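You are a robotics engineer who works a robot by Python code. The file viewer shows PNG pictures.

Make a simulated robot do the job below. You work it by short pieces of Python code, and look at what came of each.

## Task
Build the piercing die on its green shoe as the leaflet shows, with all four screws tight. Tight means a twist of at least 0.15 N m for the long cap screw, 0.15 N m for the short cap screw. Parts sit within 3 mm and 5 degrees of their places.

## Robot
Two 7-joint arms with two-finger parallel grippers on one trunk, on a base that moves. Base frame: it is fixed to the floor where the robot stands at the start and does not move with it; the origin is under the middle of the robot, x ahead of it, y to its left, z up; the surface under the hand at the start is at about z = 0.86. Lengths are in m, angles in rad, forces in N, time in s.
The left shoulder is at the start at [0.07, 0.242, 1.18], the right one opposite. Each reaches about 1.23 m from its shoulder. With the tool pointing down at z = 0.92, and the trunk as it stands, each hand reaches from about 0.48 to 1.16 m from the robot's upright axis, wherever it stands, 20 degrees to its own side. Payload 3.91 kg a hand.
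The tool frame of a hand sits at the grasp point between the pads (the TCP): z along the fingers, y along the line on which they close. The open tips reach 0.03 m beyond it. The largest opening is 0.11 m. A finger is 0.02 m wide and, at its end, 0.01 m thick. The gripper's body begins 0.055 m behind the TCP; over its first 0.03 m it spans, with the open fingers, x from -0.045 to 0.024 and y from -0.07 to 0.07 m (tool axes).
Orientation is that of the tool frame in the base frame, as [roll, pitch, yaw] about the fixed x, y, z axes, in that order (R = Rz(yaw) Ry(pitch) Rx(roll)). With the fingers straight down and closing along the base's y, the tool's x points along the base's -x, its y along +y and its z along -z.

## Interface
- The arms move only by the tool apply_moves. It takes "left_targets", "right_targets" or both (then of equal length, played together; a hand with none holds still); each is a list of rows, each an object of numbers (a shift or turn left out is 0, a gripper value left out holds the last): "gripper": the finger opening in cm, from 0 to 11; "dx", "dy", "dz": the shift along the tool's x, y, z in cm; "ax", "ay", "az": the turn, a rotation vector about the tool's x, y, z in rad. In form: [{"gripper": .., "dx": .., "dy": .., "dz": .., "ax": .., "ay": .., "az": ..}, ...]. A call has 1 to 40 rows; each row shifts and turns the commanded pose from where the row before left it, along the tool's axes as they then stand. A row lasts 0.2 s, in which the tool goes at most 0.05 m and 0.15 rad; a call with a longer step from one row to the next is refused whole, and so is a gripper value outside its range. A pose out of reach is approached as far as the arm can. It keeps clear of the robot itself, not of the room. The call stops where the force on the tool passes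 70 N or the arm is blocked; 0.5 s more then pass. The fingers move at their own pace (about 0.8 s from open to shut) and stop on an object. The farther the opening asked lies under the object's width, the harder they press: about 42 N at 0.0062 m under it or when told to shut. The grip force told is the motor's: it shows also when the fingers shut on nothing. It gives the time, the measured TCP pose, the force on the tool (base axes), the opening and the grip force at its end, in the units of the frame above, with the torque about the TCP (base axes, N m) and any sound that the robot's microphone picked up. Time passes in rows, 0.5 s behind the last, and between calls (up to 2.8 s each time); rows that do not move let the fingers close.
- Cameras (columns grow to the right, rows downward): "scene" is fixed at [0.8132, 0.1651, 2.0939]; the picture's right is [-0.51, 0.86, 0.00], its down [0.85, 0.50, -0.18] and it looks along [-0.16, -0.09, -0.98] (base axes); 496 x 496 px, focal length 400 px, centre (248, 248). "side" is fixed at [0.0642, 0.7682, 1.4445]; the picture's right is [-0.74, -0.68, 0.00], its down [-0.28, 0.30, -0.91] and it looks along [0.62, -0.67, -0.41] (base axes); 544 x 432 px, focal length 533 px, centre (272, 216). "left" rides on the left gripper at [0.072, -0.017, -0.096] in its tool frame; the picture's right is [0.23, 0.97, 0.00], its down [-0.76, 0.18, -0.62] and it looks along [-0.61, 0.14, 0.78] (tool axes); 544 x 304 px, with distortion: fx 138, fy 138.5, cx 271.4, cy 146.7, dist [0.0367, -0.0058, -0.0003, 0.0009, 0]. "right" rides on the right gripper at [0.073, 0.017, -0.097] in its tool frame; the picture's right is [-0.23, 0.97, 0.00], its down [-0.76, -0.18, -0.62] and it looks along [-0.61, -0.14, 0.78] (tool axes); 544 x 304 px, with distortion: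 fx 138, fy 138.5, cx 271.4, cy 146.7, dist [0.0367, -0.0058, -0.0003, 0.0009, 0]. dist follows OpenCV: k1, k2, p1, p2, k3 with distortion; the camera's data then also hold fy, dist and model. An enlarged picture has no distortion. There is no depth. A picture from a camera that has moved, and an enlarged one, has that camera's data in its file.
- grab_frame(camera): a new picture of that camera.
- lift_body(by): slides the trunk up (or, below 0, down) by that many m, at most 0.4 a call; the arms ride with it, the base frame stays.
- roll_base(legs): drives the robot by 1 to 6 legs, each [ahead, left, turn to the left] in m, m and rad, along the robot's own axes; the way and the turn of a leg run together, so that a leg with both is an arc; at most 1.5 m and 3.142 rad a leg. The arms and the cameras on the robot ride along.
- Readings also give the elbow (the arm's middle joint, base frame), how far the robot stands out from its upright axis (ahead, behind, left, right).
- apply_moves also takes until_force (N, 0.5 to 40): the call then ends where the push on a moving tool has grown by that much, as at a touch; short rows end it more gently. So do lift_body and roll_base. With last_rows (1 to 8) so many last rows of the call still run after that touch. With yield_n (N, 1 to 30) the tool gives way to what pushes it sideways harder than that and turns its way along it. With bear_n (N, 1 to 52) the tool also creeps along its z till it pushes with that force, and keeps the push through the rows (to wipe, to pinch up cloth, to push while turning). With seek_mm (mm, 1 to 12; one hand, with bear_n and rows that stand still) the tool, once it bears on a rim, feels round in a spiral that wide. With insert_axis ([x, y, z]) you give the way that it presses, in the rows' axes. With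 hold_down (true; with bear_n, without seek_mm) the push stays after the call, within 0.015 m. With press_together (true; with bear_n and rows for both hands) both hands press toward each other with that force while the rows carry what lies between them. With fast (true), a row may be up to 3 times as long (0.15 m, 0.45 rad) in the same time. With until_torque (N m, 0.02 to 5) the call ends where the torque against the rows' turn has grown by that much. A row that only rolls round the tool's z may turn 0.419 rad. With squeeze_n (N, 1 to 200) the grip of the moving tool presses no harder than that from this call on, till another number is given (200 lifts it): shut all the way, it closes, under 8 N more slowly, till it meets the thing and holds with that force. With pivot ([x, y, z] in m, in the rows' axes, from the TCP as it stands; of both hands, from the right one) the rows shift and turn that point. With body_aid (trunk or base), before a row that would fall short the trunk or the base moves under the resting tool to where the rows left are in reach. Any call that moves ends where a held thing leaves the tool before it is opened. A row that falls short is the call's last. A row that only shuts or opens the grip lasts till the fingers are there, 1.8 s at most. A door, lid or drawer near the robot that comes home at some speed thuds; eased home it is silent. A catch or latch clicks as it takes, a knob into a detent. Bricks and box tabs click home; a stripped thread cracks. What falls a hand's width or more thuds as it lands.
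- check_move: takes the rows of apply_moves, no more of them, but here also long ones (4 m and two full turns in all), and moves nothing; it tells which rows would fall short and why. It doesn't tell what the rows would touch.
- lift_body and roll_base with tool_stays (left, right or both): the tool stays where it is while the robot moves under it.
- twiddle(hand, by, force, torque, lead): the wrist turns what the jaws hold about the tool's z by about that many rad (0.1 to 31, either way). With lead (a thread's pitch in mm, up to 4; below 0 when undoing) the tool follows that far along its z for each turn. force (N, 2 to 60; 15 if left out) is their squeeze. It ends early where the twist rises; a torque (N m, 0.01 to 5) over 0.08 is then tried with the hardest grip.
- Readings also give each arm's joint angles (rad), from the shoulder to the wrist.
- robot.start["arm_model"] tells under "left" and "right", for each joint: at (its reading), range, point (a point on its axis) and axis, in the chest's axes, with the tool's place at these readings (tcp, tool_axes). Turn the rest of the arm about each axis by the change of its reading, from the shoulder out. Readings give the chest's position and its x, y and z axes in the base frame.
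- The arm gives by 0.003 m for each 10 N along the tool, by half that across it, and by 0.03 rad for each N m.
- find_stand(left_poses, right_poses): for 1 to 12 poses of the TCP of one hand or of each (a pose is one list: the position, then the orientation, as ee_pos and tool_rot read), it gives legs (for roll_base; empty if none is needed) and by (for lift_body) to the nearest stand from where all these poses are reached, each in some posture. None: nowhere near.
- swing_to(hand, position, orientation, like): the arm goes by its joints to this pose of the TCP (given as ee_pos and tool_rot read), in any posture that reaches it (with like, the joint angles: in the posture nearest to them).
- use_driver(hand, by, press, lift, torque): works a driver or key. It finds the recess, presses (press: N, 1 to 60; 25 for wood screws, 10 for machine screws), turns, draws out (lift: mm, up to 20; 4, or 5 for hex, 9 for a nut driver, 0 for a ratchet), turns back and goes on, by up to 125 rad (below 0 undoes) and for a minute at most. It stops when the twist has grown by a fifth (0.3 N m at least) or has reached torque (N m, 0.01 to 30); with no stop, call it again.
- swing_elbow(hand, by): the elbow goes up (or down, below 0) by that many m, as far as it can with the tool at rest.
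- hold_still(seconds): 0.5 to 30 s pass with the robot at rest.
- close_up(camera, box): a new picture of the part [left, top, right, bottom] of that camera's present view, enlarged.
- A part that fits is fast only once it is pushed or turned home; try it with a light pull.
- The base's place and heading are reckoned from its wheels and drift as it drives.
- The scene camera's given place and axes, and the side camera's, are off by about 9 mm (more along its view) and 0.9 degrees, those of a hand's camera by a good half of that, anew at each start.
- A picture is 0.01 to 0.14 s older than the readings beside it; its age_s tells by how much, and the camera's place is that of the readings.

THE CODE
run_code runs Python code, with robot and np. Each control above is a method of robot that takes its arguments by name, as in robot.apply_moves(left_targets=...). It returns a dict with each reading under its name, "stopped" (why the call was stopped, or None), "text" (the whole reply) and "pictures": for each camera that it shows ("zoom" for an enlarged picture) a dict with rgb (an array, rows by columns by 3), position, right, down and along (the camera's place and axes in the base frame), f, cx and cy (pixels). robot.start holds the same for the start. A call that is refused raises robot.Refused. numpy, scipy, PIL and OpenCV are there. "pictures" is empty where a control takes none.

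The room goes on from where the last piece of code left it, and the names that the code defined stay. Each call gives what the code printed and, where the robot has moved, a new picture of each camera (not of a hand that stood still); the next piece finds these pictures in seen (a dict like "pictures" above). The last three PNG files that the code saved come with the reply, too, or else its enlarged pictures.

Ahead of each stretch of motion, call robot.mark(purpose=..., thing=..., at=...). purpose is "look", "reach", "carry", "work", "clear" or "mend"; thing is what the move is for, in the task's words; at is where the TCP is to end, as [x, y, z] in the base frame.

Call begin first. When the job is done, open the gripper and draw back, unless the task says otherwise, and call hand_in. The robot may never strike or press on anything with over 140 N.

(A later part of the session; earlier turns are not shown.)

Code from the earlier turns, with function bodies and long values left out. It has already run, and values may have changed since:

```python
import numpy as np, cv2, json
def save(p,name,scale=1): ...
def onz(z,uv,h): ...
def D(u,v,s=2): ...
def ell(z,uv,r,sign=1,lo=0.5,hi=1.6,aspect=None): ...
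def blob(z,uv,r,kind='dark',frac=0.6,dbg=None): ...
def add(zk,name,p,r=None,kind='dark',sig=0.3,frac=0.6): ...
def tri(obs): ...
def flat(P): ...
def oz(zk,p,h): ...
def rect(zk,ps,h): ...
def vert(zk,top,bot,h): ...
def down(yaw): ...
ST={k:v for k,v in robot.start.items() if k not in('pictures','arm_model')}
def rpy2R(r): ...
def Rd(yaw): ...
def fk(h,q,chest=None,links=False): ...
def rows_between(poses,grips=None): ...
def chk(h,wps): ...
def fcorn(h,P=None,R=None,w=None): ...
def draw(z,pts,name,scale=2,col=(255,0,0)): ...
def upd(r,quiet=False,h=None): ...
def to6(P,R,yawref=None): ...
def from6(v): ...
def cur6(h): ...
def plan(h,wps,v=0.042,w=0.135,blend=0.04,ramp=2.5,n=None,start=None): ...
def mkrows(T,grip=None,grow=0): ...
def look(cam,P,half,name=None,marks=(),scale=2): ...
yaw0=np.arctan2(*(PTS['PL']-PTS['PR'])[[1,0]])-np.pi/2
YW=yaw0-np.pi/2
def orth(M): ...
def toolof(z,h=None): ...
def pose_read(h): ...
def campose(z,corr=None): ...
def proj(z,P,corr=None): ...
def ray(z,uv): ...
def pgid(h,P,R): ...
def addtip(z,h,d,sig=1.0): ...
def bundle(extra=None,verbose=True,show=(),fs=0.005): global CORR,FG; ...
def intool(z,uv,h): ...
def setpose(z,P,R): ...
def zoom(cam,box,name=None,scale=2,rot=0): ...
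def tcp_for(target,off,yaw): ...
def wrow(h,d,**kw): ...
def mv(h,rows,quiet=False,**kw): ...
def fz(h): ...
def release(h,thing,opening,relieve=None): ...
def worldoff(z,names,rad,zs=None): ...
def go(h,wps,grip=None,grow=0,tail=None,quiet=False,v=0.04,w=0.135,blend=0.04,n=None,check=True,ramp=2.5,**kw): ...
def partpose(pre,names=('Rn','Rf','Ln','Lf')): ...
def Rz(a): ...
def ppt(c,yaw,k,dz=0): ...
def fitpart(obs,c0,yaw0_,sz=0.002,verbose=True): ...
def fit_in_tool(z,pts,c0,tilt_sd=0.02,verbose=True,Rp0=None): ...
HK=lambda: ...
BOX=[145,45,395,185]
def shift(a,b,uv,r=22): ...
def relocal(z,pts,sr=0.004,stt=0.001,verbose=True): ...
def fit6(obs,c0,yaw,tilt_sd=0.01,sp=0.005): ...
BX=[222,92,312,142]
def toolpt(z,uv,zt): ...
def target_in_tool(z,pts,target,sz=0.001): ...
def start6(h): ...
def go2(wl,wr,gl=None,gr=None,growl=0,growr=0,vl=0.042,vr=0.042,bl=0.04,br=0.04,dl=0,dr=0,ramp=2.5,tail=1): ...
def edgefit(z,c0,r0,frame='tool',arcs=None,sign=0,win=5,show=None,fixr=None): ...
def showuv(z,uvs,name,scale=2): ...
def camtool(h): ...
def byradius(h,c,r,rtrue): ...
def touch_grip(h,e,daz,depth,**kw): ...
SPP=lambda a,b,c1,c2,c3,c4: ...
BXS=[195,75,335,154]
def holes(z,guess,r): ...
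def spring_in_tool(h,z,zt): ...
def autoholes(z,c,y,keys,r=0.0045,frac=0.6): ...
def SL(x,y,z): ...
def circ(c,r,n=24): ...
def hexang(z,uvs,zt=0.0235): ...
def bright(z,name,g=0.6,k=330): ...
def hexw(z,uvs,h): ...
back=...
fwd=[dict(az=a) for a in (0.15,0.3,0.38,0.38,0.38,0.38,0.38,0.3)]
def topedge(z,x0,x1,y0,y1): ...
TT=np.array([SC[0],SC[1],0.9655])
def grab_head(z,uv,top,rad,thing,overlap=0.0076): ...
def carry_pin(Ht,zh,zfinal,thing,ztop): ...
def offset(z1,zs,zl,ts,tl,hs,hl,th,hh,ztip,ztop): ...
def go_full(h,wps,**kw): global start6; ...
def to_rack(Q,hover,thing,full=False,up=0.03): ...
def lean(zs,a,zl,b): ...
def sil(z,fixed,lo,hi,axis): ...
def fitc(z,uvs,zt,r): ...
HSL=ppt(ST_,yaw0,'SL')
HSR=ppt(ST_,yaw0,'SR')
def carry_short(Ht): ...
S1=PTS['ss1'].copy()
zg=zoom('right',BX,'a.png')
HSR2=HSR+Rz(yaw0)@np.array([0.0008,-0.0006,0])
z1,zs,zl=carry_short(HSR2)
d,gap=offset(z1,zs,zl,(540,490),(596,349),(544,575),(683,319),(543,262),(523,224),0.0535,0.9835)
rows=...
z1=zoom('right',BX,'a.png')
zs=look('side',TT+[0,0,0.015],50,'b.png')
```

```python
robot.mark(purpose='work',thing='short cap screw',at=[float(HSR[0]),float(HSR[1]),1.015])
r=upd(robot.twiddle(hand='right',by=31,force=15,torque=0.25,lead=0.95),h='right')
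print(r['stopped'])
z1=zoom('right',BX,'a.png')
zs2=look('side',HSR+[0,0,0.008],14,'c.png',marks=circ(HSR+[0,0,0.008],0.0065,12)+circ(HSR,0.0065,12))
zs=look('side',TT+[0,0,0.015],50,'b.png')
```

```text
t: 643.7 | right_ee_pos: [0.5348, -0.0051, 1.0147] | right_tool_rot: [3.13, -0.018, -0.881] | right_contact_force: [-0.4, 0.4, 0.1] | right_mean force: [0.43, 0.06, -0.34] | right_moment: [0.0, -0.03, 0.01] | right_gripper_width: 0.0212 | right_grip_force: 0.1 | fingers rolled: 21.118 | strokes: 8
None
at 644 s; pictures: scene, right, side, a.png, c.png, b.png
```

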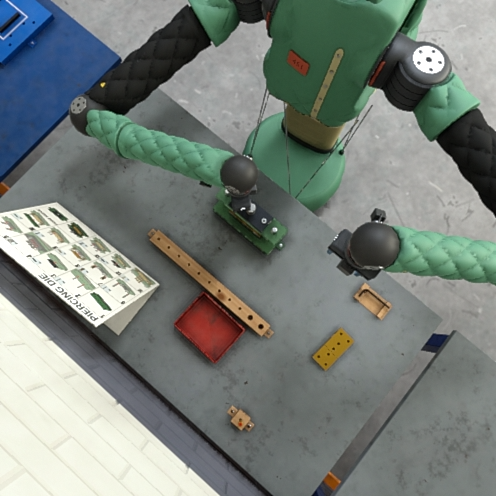

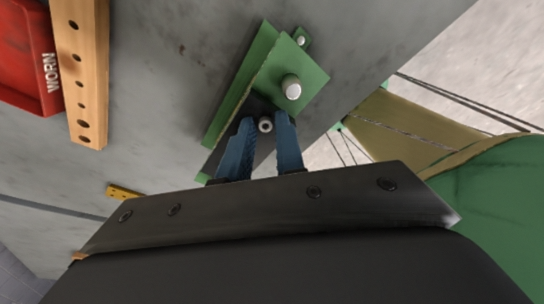

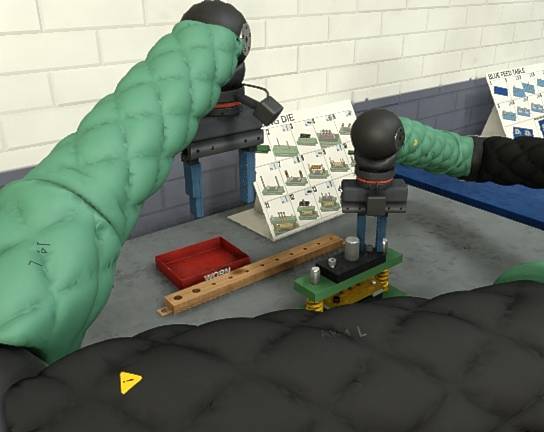

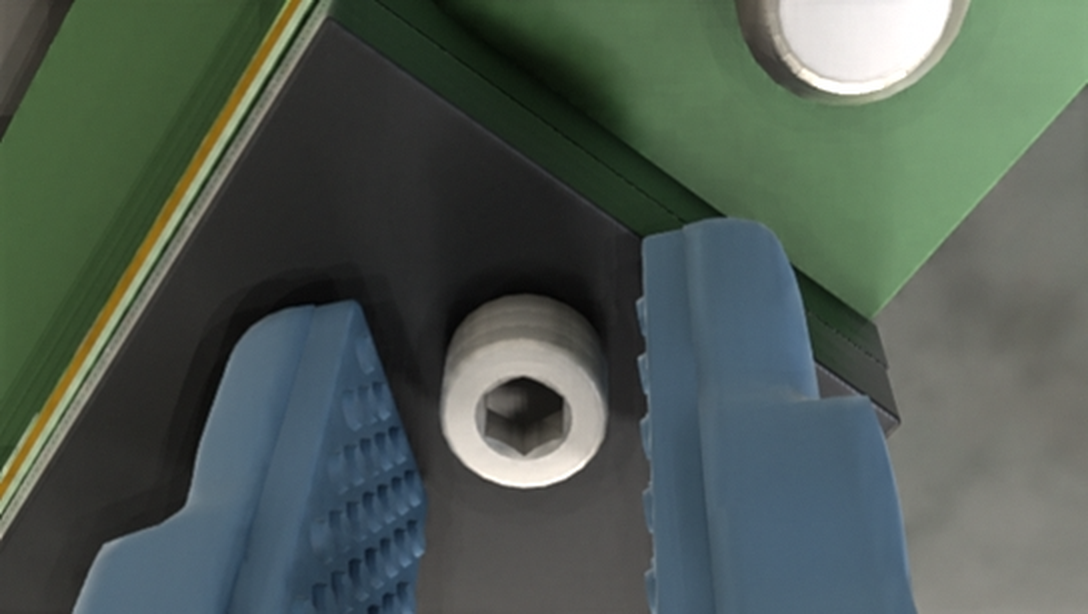

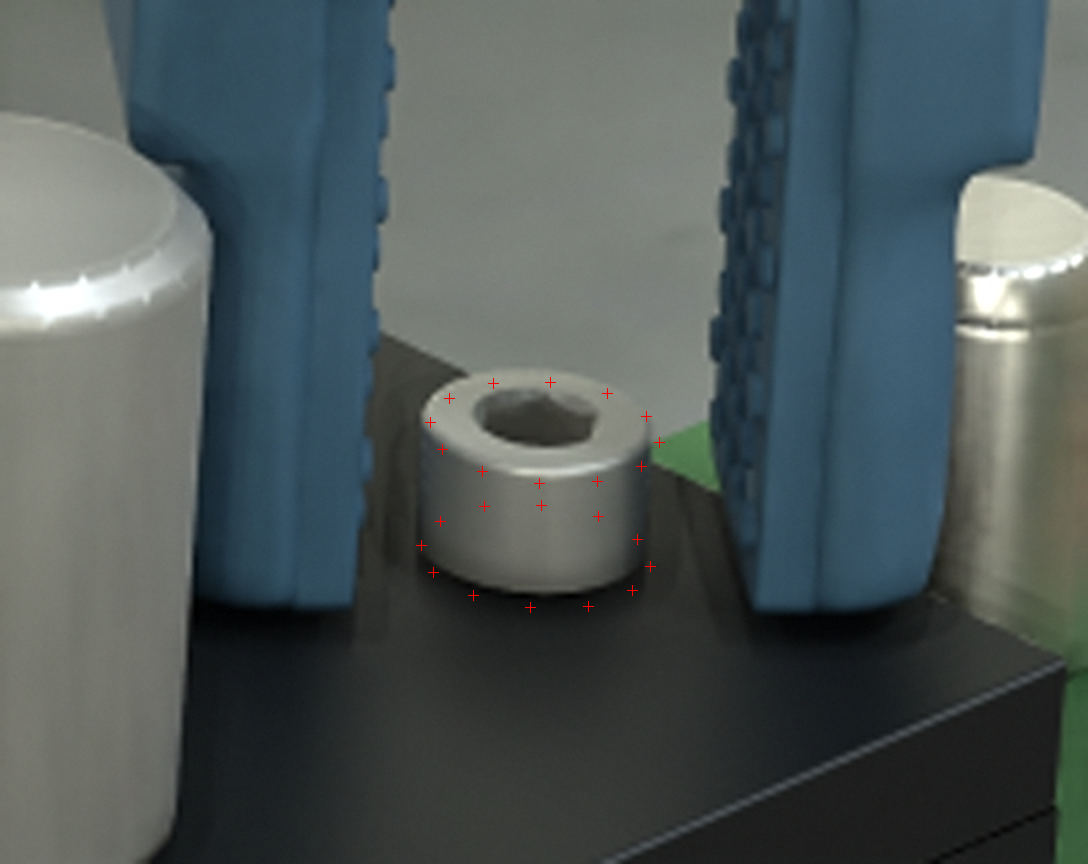

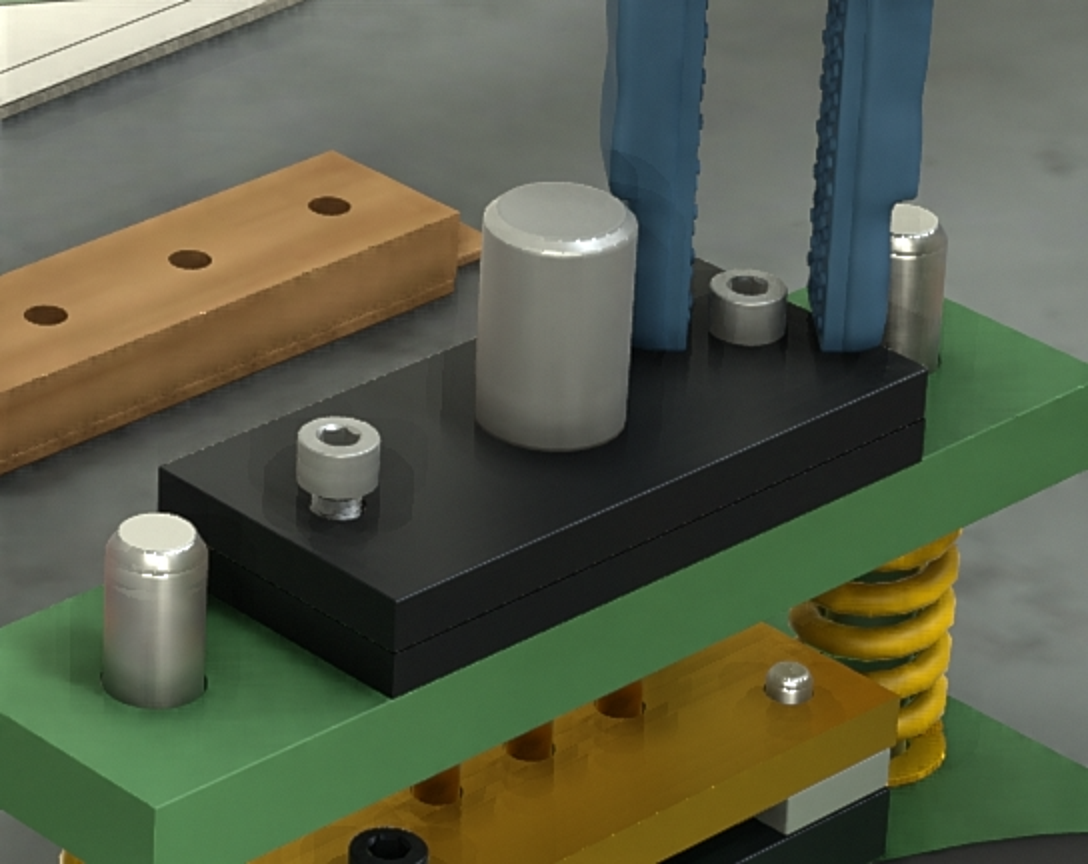

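```python
import inspect
print(cur6('right'))
print(ST.get("right joints allow a turn about the tool's z of"))
print(back,fwd)
z=zoom('right',BX,'z.png')
print(BX,BXS,BOX)
```

```text
[ 0.5348 -0.0051  1.0147 -4.0226  0.0116  0.018 ]
[2.618, -3.142]
[{'gripper': 2.0}, {'az': -0.2}, {'az': -0.41}, {'az': -0.41}, {'az': -0.41}, {'az': -0.41}, {'az': -0.41}, {'az': -0.3}, {'az': -0.1, 'gripper': 1.6}, {'gripper': 0}] [{'az': 0.15}, {'az': 0.3}, {'az': 0.38}, {'az': 0.38}, {'az': 0.38}, {'az': 0.38}, {'az': 0.38}, {'az': 0.3}]
[222, 92, 312, 142] [195, 75, 335, 154] [145, 45, 395, 185]
at 644 s; pictures: z.png
```

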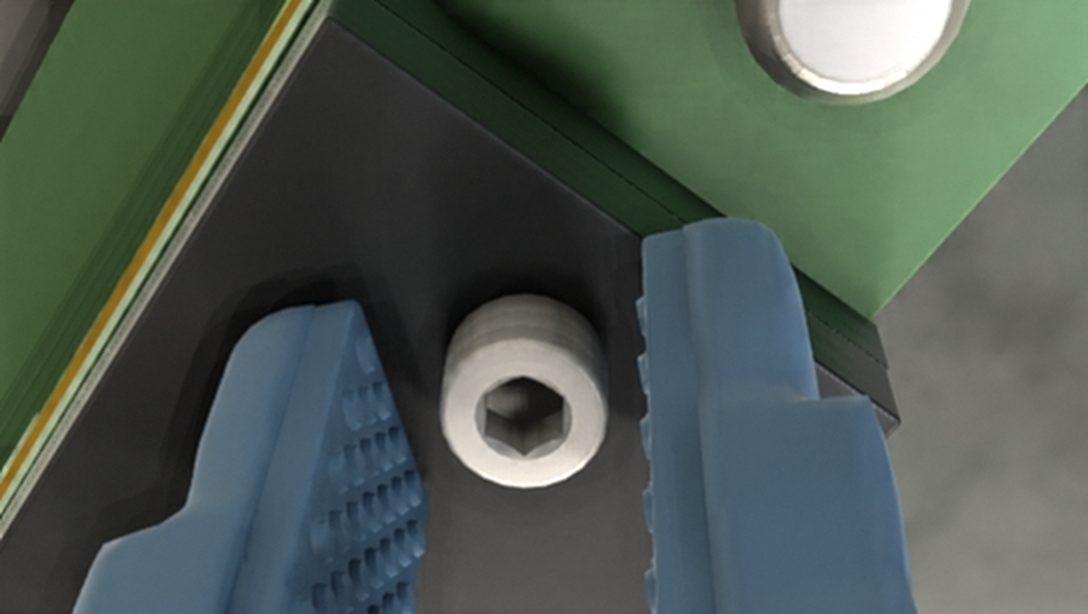

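```python
robot.mark(purpose='work',thing='short cap screw',at=[0.5348,-0.0051,1.0145])
r=robot.twiddle(hand='right',by=12,force=20,torque=0.25,lead=0.1)
print(r['text'][:1500])
upd(r,h='right')
print(cur6('right'))
z=zoom('right',BX,'z.png')
```

```text
t: 688.7
left_ee_pos: [0.5781, 0.3142, 1.1896]
left_tool_rot: [3.141, -0.005, 2.975]
left_contact_force: [-0.8, 0.6, -1.0]
left_mean force: [0.2, -0.08, 0.05]
left_moment: [-0.03, -0.02, 0.0]
left_gripper_width: 0.0699
left_grip_force: 0.1
left_joint angles: [1.672, 1.133, -1.239, 2.194, 1.859, -1.888, 0.946]
left_elbow: [0.3286, 0.7172, 1.2219]
right_ee_pos: [0.5344, -0.0044, 1.0159]
right_tool_rot: [3.13, -0.007, -0.611]
right_contact_force: [0.2, 1.0, -0.5]
right_mean force: [0.61, -0.2, 0.38]
right_moment: [-0.01, -0.04, -0.01]
right_gripper_width: 0.0204
right_grip_force: 0.0
right_joint angles: [1.274, 0.515, -1.204, 2.255, -1.646, 1.913, 2.29]
right_elbow: [0.541, -0.479, 1.0522]
trunk travel left (down, up): [-0.628, 0.312]
robot x, y, heading: [-0.0016, 0.0006, -0.005]
stands out: [0.64, 0.27, 0.809, 0.564]
chest position: [0.0092, 0.0039, 1.1815]
chest axes: [[1.0, 0.0, -0.0085], [0.0, 1.0, -0.0022], [0.0085, 0.0022, 1.0]]
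fingers rolled: 8.727
strokes: 5
stopped: it turns too hard, or the strokes slip, at about 0.20 N m
t: 688.7 | right_ee_pos: [0.5344, -0.0044, 1.0159] | right_tool_rot: [3.13, -0.007, -0.611] | right_contact_force: [0.2, 1.0, -0.5] | right_mean force: [0.61, -0.2, 0.38] | right_moment: [-0.01, -0.04, -0.01] | right_gripper_width: 0.0204 | right_grip_force: 0.0 | fingers rolled: 8.727 | strokes: 5 | stopped: it turns too hard, or the strokes slip, at about 0.20 N m
[ 0.5344 -0.0044  1.0159 -3.7526  0.0116  0.007 ]
at 689 s; pictures: scene, right, side, z.png
```

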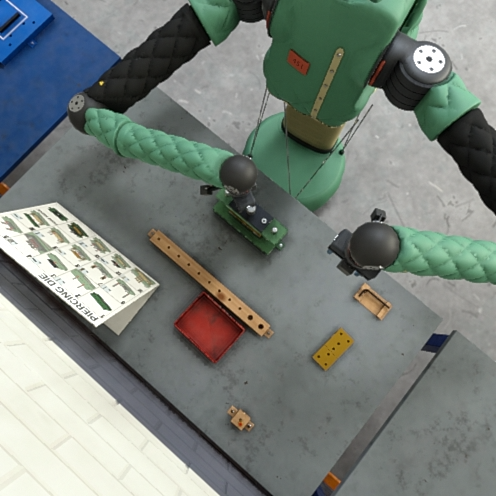

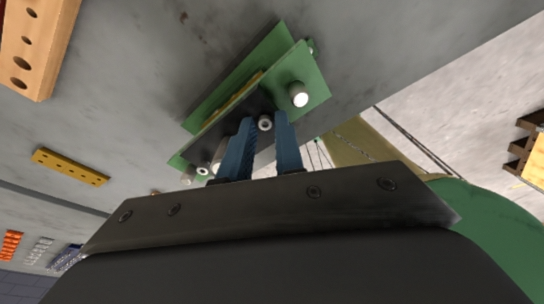

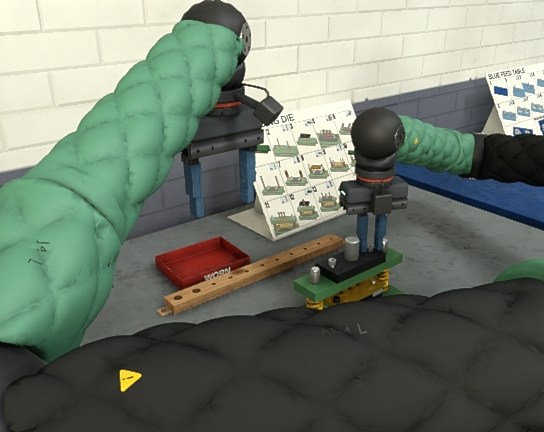

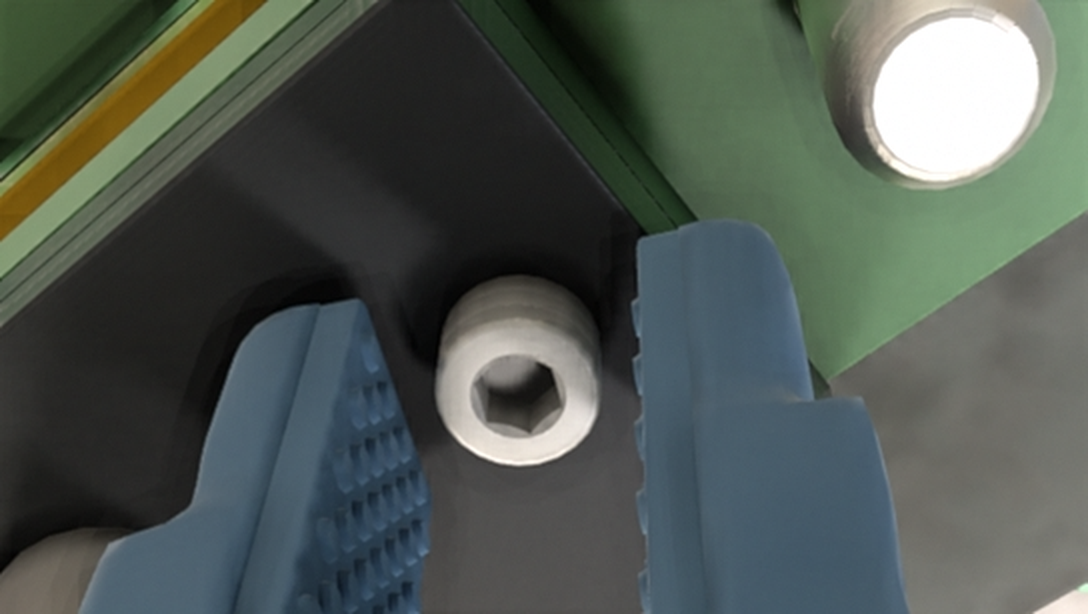

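```python
zA=zoom('right',[254,114,278,128],'a.png')
bk=[dict(az=-0.2,dz=0.05),dict(az=-0.41,dz=0.06)]+[dict(az=-a) for a in (0.41,0.41,0.41,0.41,0.3)]+[dict(az=-0.1,gripper=1.6),dict(gripper=0)]
r=mv('right',bk,squeeze_n=200)
print(ST.get("right joints allow a turn about the tool's z of"))
zB=zoom('right',BX,'b.png')
```

```text
t: 691.1 | right_ee_pos: [0.5345, -0.0046, 1.0154] | right_tool_rot: [-3.133, 0.009, 2.046] | right_contact_force: [2.6, 1.9, 0.9] | right_moment: [0.04, -0.03, -0.01] | right_gripper_width: 0.0121 | right_grip_force: 42.0 | right joints allow a turn about the tool's z of: [3.316, -2.618]
[3.316, -2.618]
at 691 s; pictures: scene, right, side, a.png, b.png
```

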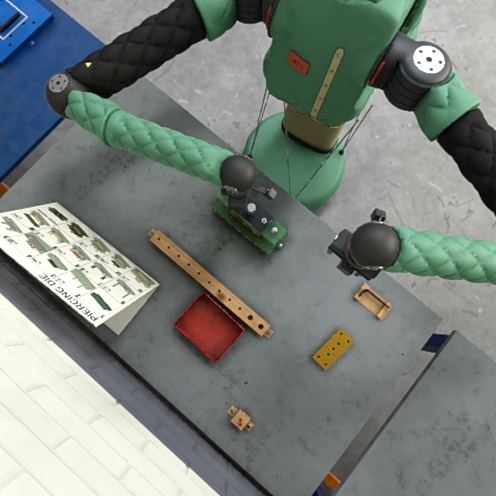

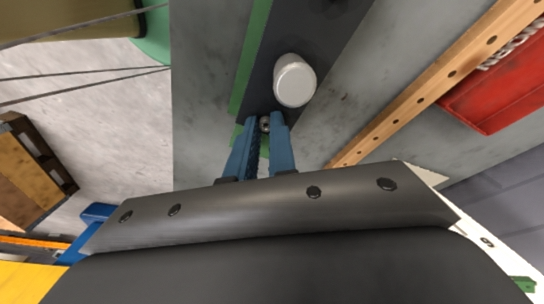

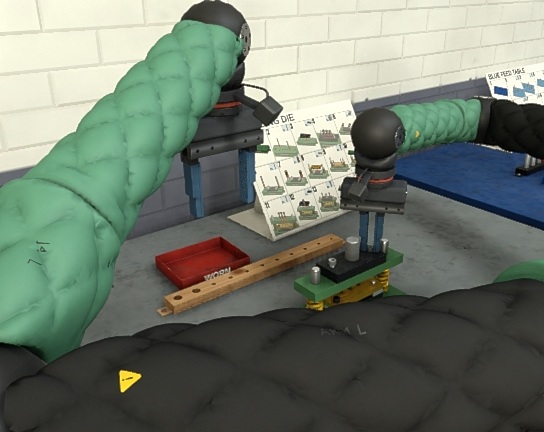

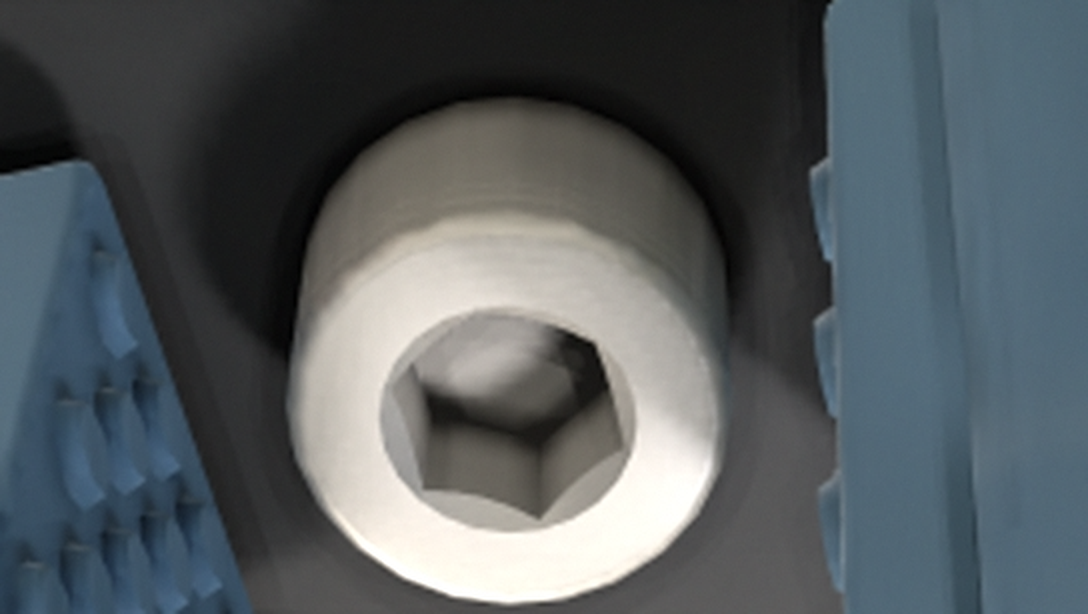

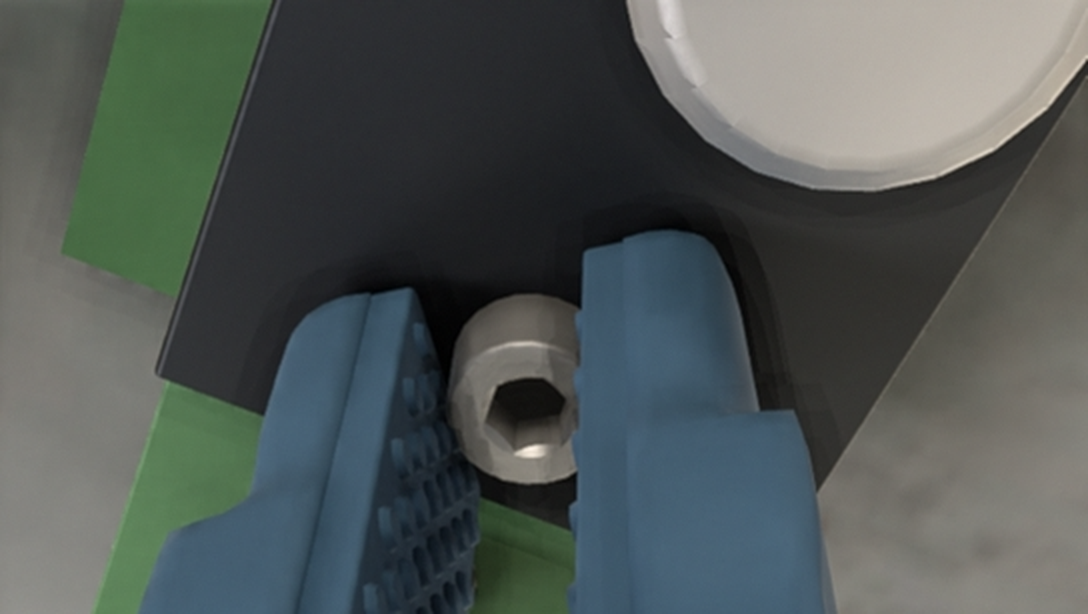

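```python
z0=zoom('right',[254,119,278,133]); bright(z0,'a.png')
y0=cur6('right')[3]
r=mv('right',[dict(az=0.2)]*11,until_torque=0.2)
print(r['stopped']); print(cur6('right'),y0)
z1=zoom('right',[254,119,278,133]); bright(z1,'b.png')
```

```text
t: 693.5 | right_ee_pos: [0.5365, -0.0038, 1.0162] | right_tool_rot: [3.135, 0.019, 1.21] | right_contact_force: [0.9, -0.7, 0.4] | right_moment: [-0.07, -0.03, -0.08] | right_gripper_width: 0.0115 | right_grip_force: 42.0 | right joints allow a turn about the tool's z of: [2.443, -3.316] | stopped in row 5 (right hand): the torque grew by the amount asked; the commanded pose is now the measured one
stopped in row 5 (right hand): the torque grew by the amount asked; the commanded pose is now the measured one
[ 0.5365 -0.0038  1.0162 -1.9316  0.0066 -0.019 ] -1.0955926535897933
at 694 s; pictures: scene, right, side, a.png, b.png
```

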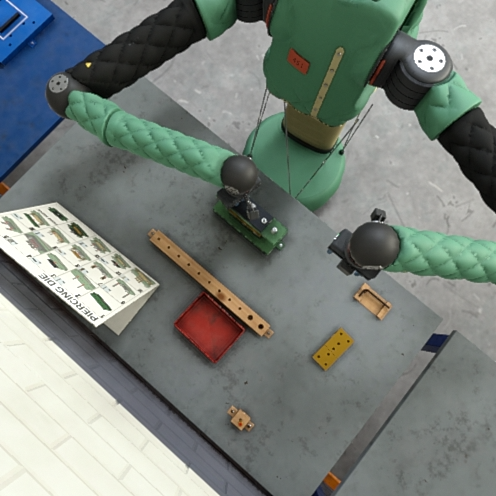

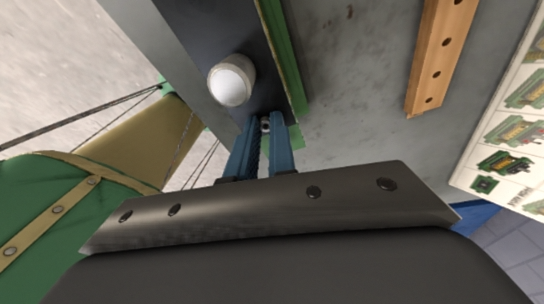

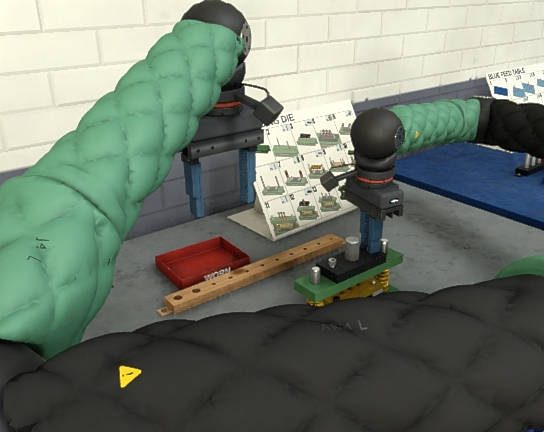

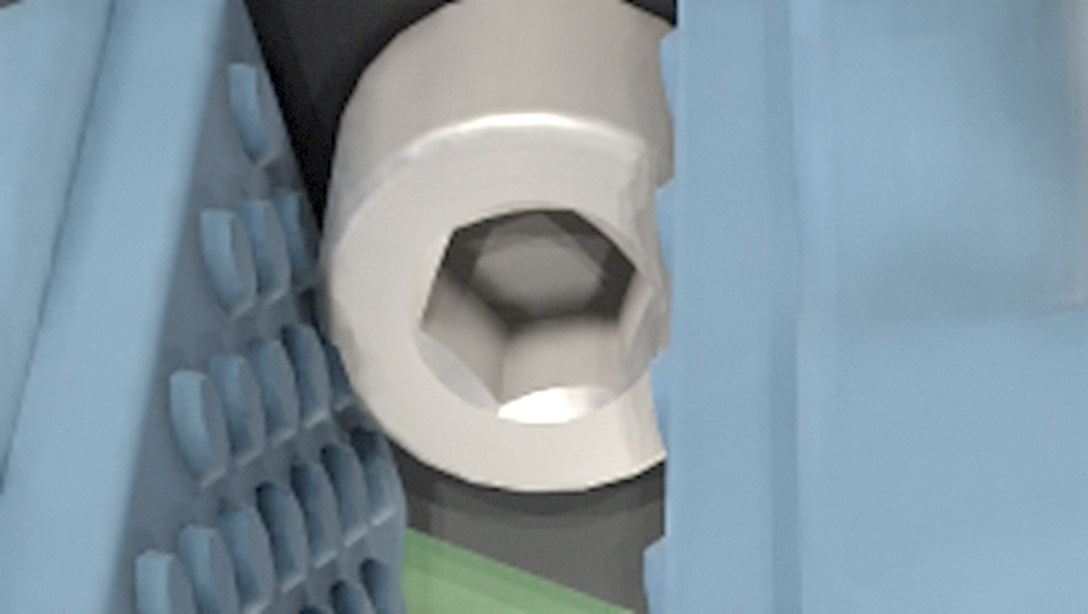

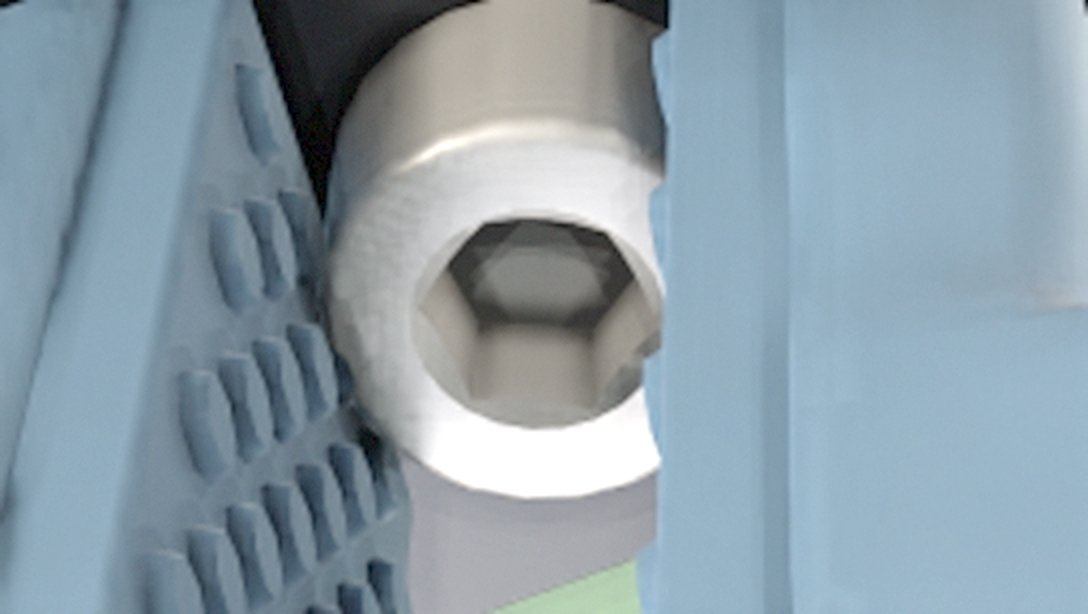

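```python
r=mv('right',[dict(az=a) for a in (0.15,0.3,0.35,0.35,0.35,0.3,0.15)])
print(cur6('right'))
z2=zoom('right',[254,119,278,133]); bright(z2,'a.png')
zz=zoom('right',BX,'b.png')
```

```text
t: 695.4 | right_ee_pos: [0.5352, -0.0045, 1.0164] | right_tool_rot: [3.13, -0.012, -0.728] | right_contact_force: [-1.6, -1.4, 0.4] | right_moment: [0.01, 0.03, 0.13] | right_gripper_width: 0.0115 | right_grip_force: 42.3 | right joints allow a turn about the tool's z of: [0.524, -5.411]
[ 0.5352 -0.0045  1.0164 -3.8696  0.0116  0.012 ]
at 695 s; pictures: scene, right, side, a.png, b.png
```

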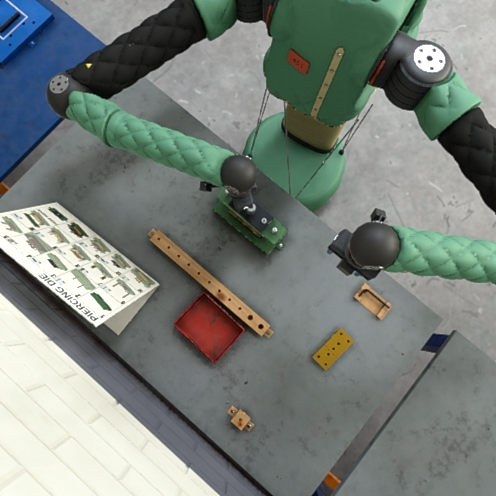

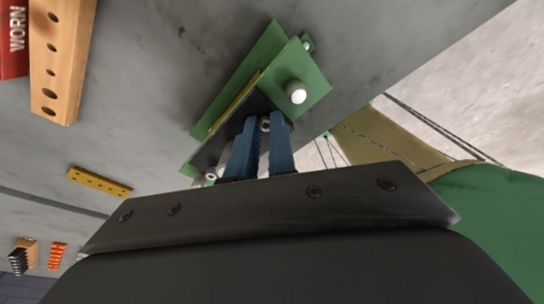

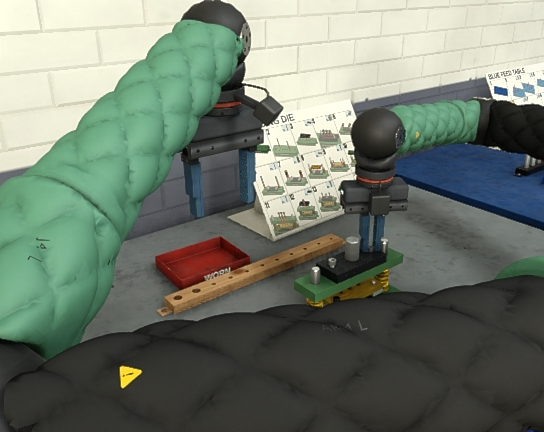

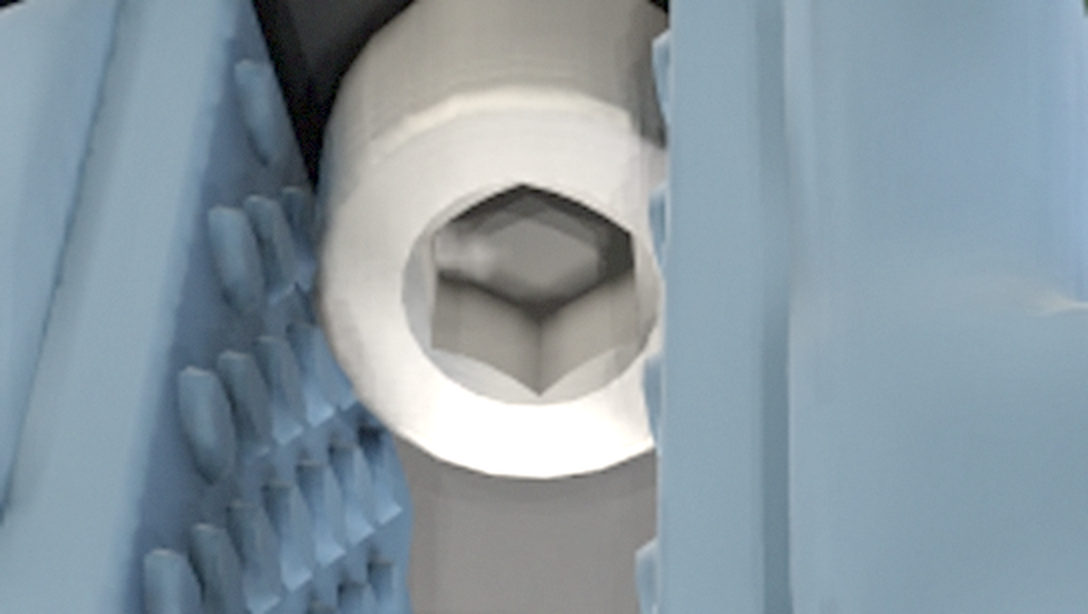

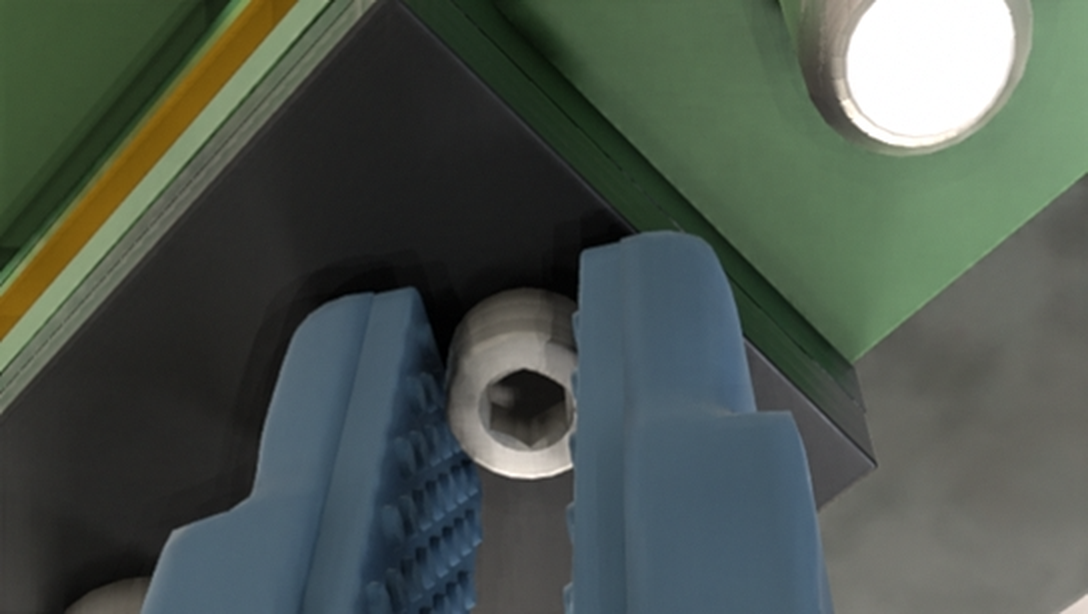

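```python
def angs(z,uvs,c,h=0.9907):
    C=ppt(z,D(*c),h) if False else None
try:
    print(hexw(zA,[(497,306),(597,344),(622,451),(541,519),(424,488),(414,366)],0.9905))
    print(hexw(z0,[(570,210),(637,268),(618,385),(498,408),(422,332),(453,229)],0.9905))
    print(hexw(z1,[(488,222),(600,222),(660,312),(597,405),(472,398),(415,305)],0.9905))
    print(hexw(z2,[(524,184),(633,235),(638,343),(539,396),(433,346),(433,234)],0.9905))
except Exception as e:
    print(repr(e))
```

```text
(np.float64(20.8), array([3.53, 3.31, 3.33, 3.63, 3.74, 3.3 ]))
(np.float64(28.1), array([3.43, 3.34, 3.65, 3.71, 3.42, 3.42]))
(np.float64(23.2), array([3.35, 3.56, 3.59, 3.68, 3.66, 3.65]))
(np.float64(6.1), array([3.53, 3.49, 3.55, 3.61, 3.57, 3.45]))
at 695 s; pictures: none, as the robot has not moved
```

```python
bk=[dict(gripper=2.0),dict(az=-0.2,dz=0.05),dict(az=-0.41,dz=0.05)]+[dict(az=-a) for a in (0.41,0.41,0.41,0.41,0.3)]+[dict(az=-0.1,gripper=1.6),dict(gripper=0)]
r=mv('right',bk+fwd,squeeze_n=200)
print(cur6('right'))
z3=zoom('right',[254,119,278,133]); bright(z3,'a.png')
```

```text
t: 700.1 | right_ee_pos: [0.5353, -0.004, 1.0148] | right_tool_rot: [3.13, -0.011, -0.732] | right_contact_force: [-1.6, -2.0, 0.7] | right_moment: [0.04, -0.01, 0.08] | right_gripper_width: 0.0116 | right_grip_force: 42.5 | right joints allow a turn about the tool's z of: [0.524, -5.411]
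[ 0.5353 -0.004   1.0148 -3.8736  0.0116  0.011 ]
at 700 s; pictures: scene, side, a.png
```

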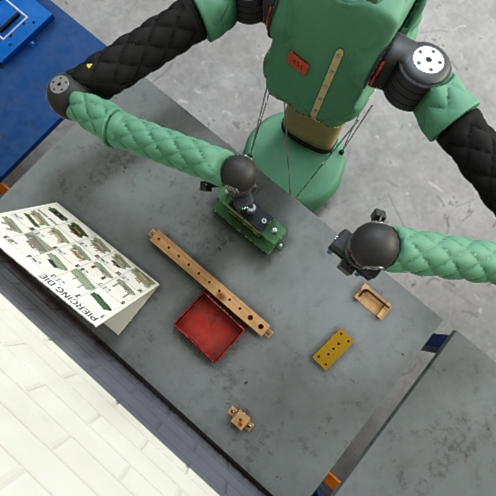

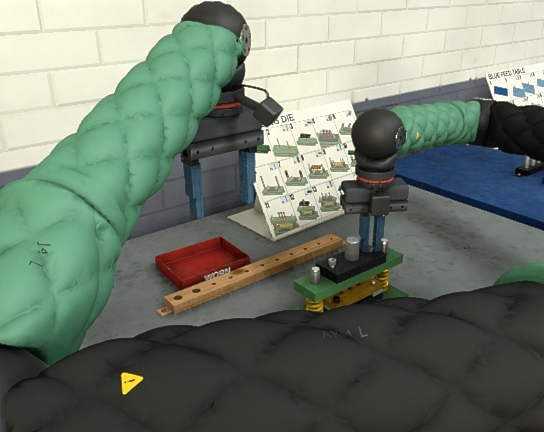

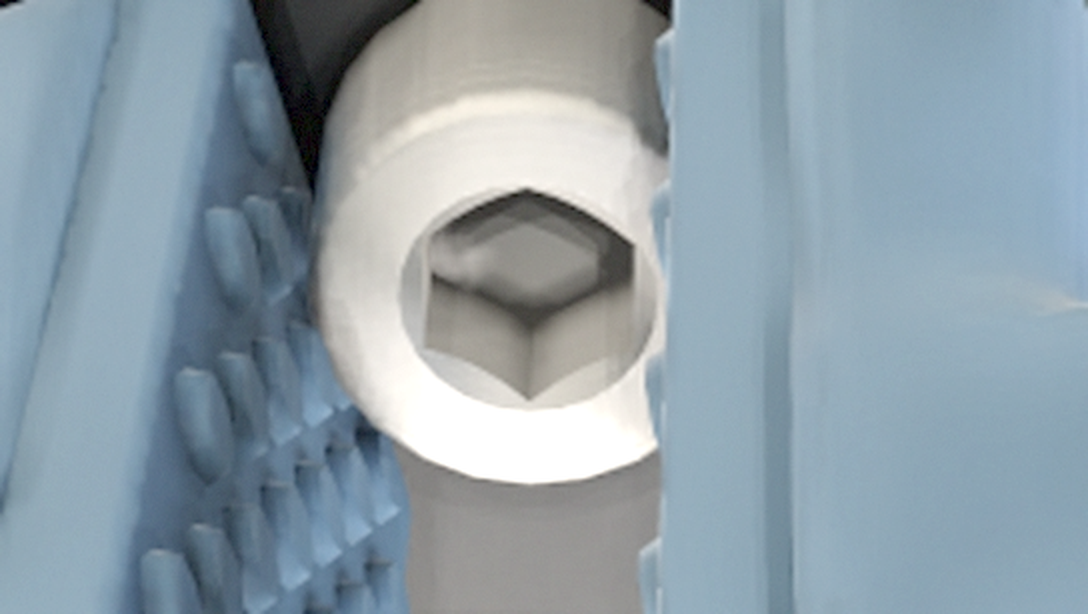

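```python
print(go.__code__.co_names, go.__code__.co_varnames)
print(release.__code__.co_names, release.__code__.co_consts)
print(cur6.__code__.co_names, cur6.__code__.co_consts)
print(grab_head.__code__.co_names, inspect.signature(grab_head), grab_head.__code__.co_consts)
print(HSL,HSR,YW)
_mv=mv
def _dry(h,rows,**kw):
    print(len(rows),'az',sum(r.get('az',0) for r in rows),'dz',sum(r.get('dz',0) for r in rows)); 
    for r in rows: print({k:round(float(v),3) for k,v in r.items()})
    raise StopIteration
mv=_dry
try:
    c=cur6('right')
    go('right',[[c[0],c[1],1.068,c[3]+0.3,0,0],[HSL[0],HSL[1],1.068,YW+0.3,0,0],[HSL[0],HSL[1],1.036,YW+0.3,0,0]],grip=2.6,blend=0.012)
except StopIteration: pass
finally: mv=_mv
```

```text
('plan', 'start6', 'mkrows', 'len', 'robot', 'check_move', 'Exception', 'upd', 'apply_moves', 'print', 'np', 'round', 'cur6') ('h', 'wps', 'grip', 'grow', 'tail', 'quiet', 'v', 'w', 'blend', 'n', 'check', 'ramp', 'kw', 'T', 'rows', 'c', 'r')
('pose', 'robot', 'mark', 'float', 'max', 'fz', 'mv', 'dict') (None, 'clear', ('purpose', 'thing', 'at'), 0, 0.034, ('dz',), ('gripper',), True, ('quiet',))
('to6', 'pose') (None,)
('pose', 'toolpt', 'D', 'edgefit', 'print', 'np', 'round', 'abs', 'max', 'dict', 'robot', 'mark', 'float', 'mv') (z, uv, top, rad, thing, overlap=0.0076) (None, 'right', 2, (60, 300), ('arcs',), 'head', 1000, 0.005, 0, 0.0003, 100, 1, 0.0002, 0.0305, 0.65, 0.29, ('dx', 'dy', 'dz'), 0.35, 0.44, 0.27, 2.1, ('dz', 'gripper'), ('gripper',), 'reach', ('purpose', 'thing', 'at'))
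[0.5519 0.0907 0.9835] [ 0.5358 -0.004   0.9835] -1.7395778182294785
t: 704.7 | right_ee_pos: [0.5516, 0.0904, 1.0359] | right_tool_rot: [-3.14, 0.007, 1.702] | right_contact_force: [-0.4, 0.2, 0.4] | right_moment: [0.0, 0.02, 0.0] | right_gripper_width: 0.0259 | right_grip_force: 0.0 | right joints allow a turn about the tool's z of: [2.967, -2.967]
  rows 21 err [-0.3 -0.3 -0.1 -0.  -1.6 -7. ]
at 705 s; pictures: scene, right, side
```

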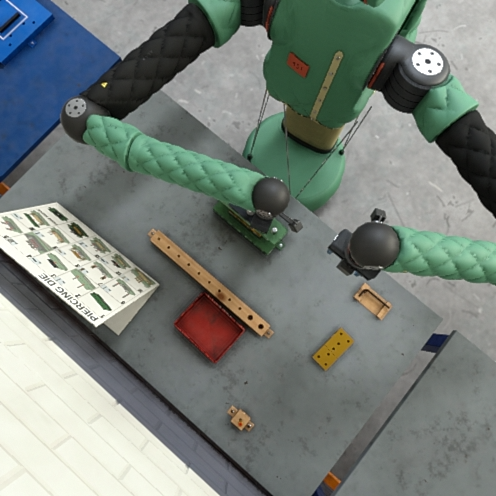

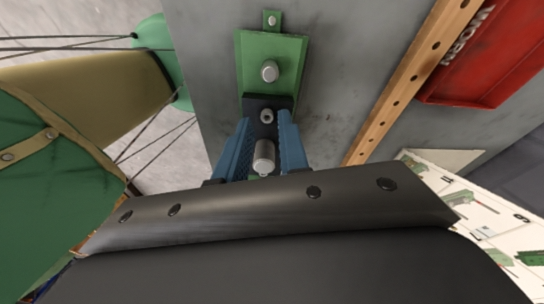

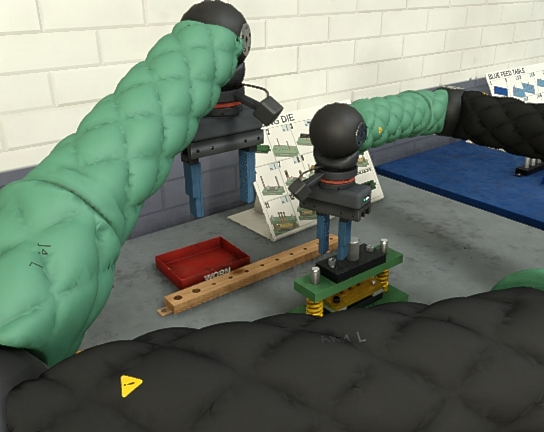

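```python
look('left',np.array([0.5438,0.0433,0.96]),0.11,'a.png')
look('side',np.array([0.5438,0.0433,0.96]),0.11,'b.png')
z=zoom('right',BOX,'c.png')
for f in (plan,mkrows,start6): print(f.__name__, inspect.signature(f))
```

```text
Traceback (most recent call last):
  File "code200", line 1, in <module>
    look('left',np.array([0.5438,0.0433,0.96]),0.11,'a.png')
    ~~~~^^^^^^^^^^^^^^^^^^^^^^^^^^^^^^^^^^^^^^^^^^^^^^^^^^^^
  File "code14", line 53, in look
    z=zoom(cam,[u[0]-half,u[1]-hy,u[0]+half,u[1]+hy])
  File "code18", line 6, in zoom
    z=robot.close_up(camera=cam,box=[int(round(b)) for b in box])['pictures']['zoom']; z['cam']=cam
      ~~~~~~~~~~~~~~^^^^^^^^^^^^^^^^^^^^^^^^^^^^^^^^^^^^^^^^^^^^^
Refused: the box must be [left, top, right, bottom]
at 705 s; pictures: none, as the robot has not moved
```

```python
look('left',np.array([0.5438,0.0433,0.96]),40,'a.png')
look('side',np.array([0.5438,0.0433,0.96]),70,'b.png')
z=zoom('right',BOX,'c.png')
```

```text
at 705 s; pictures: a.png, b.png, c.png
```

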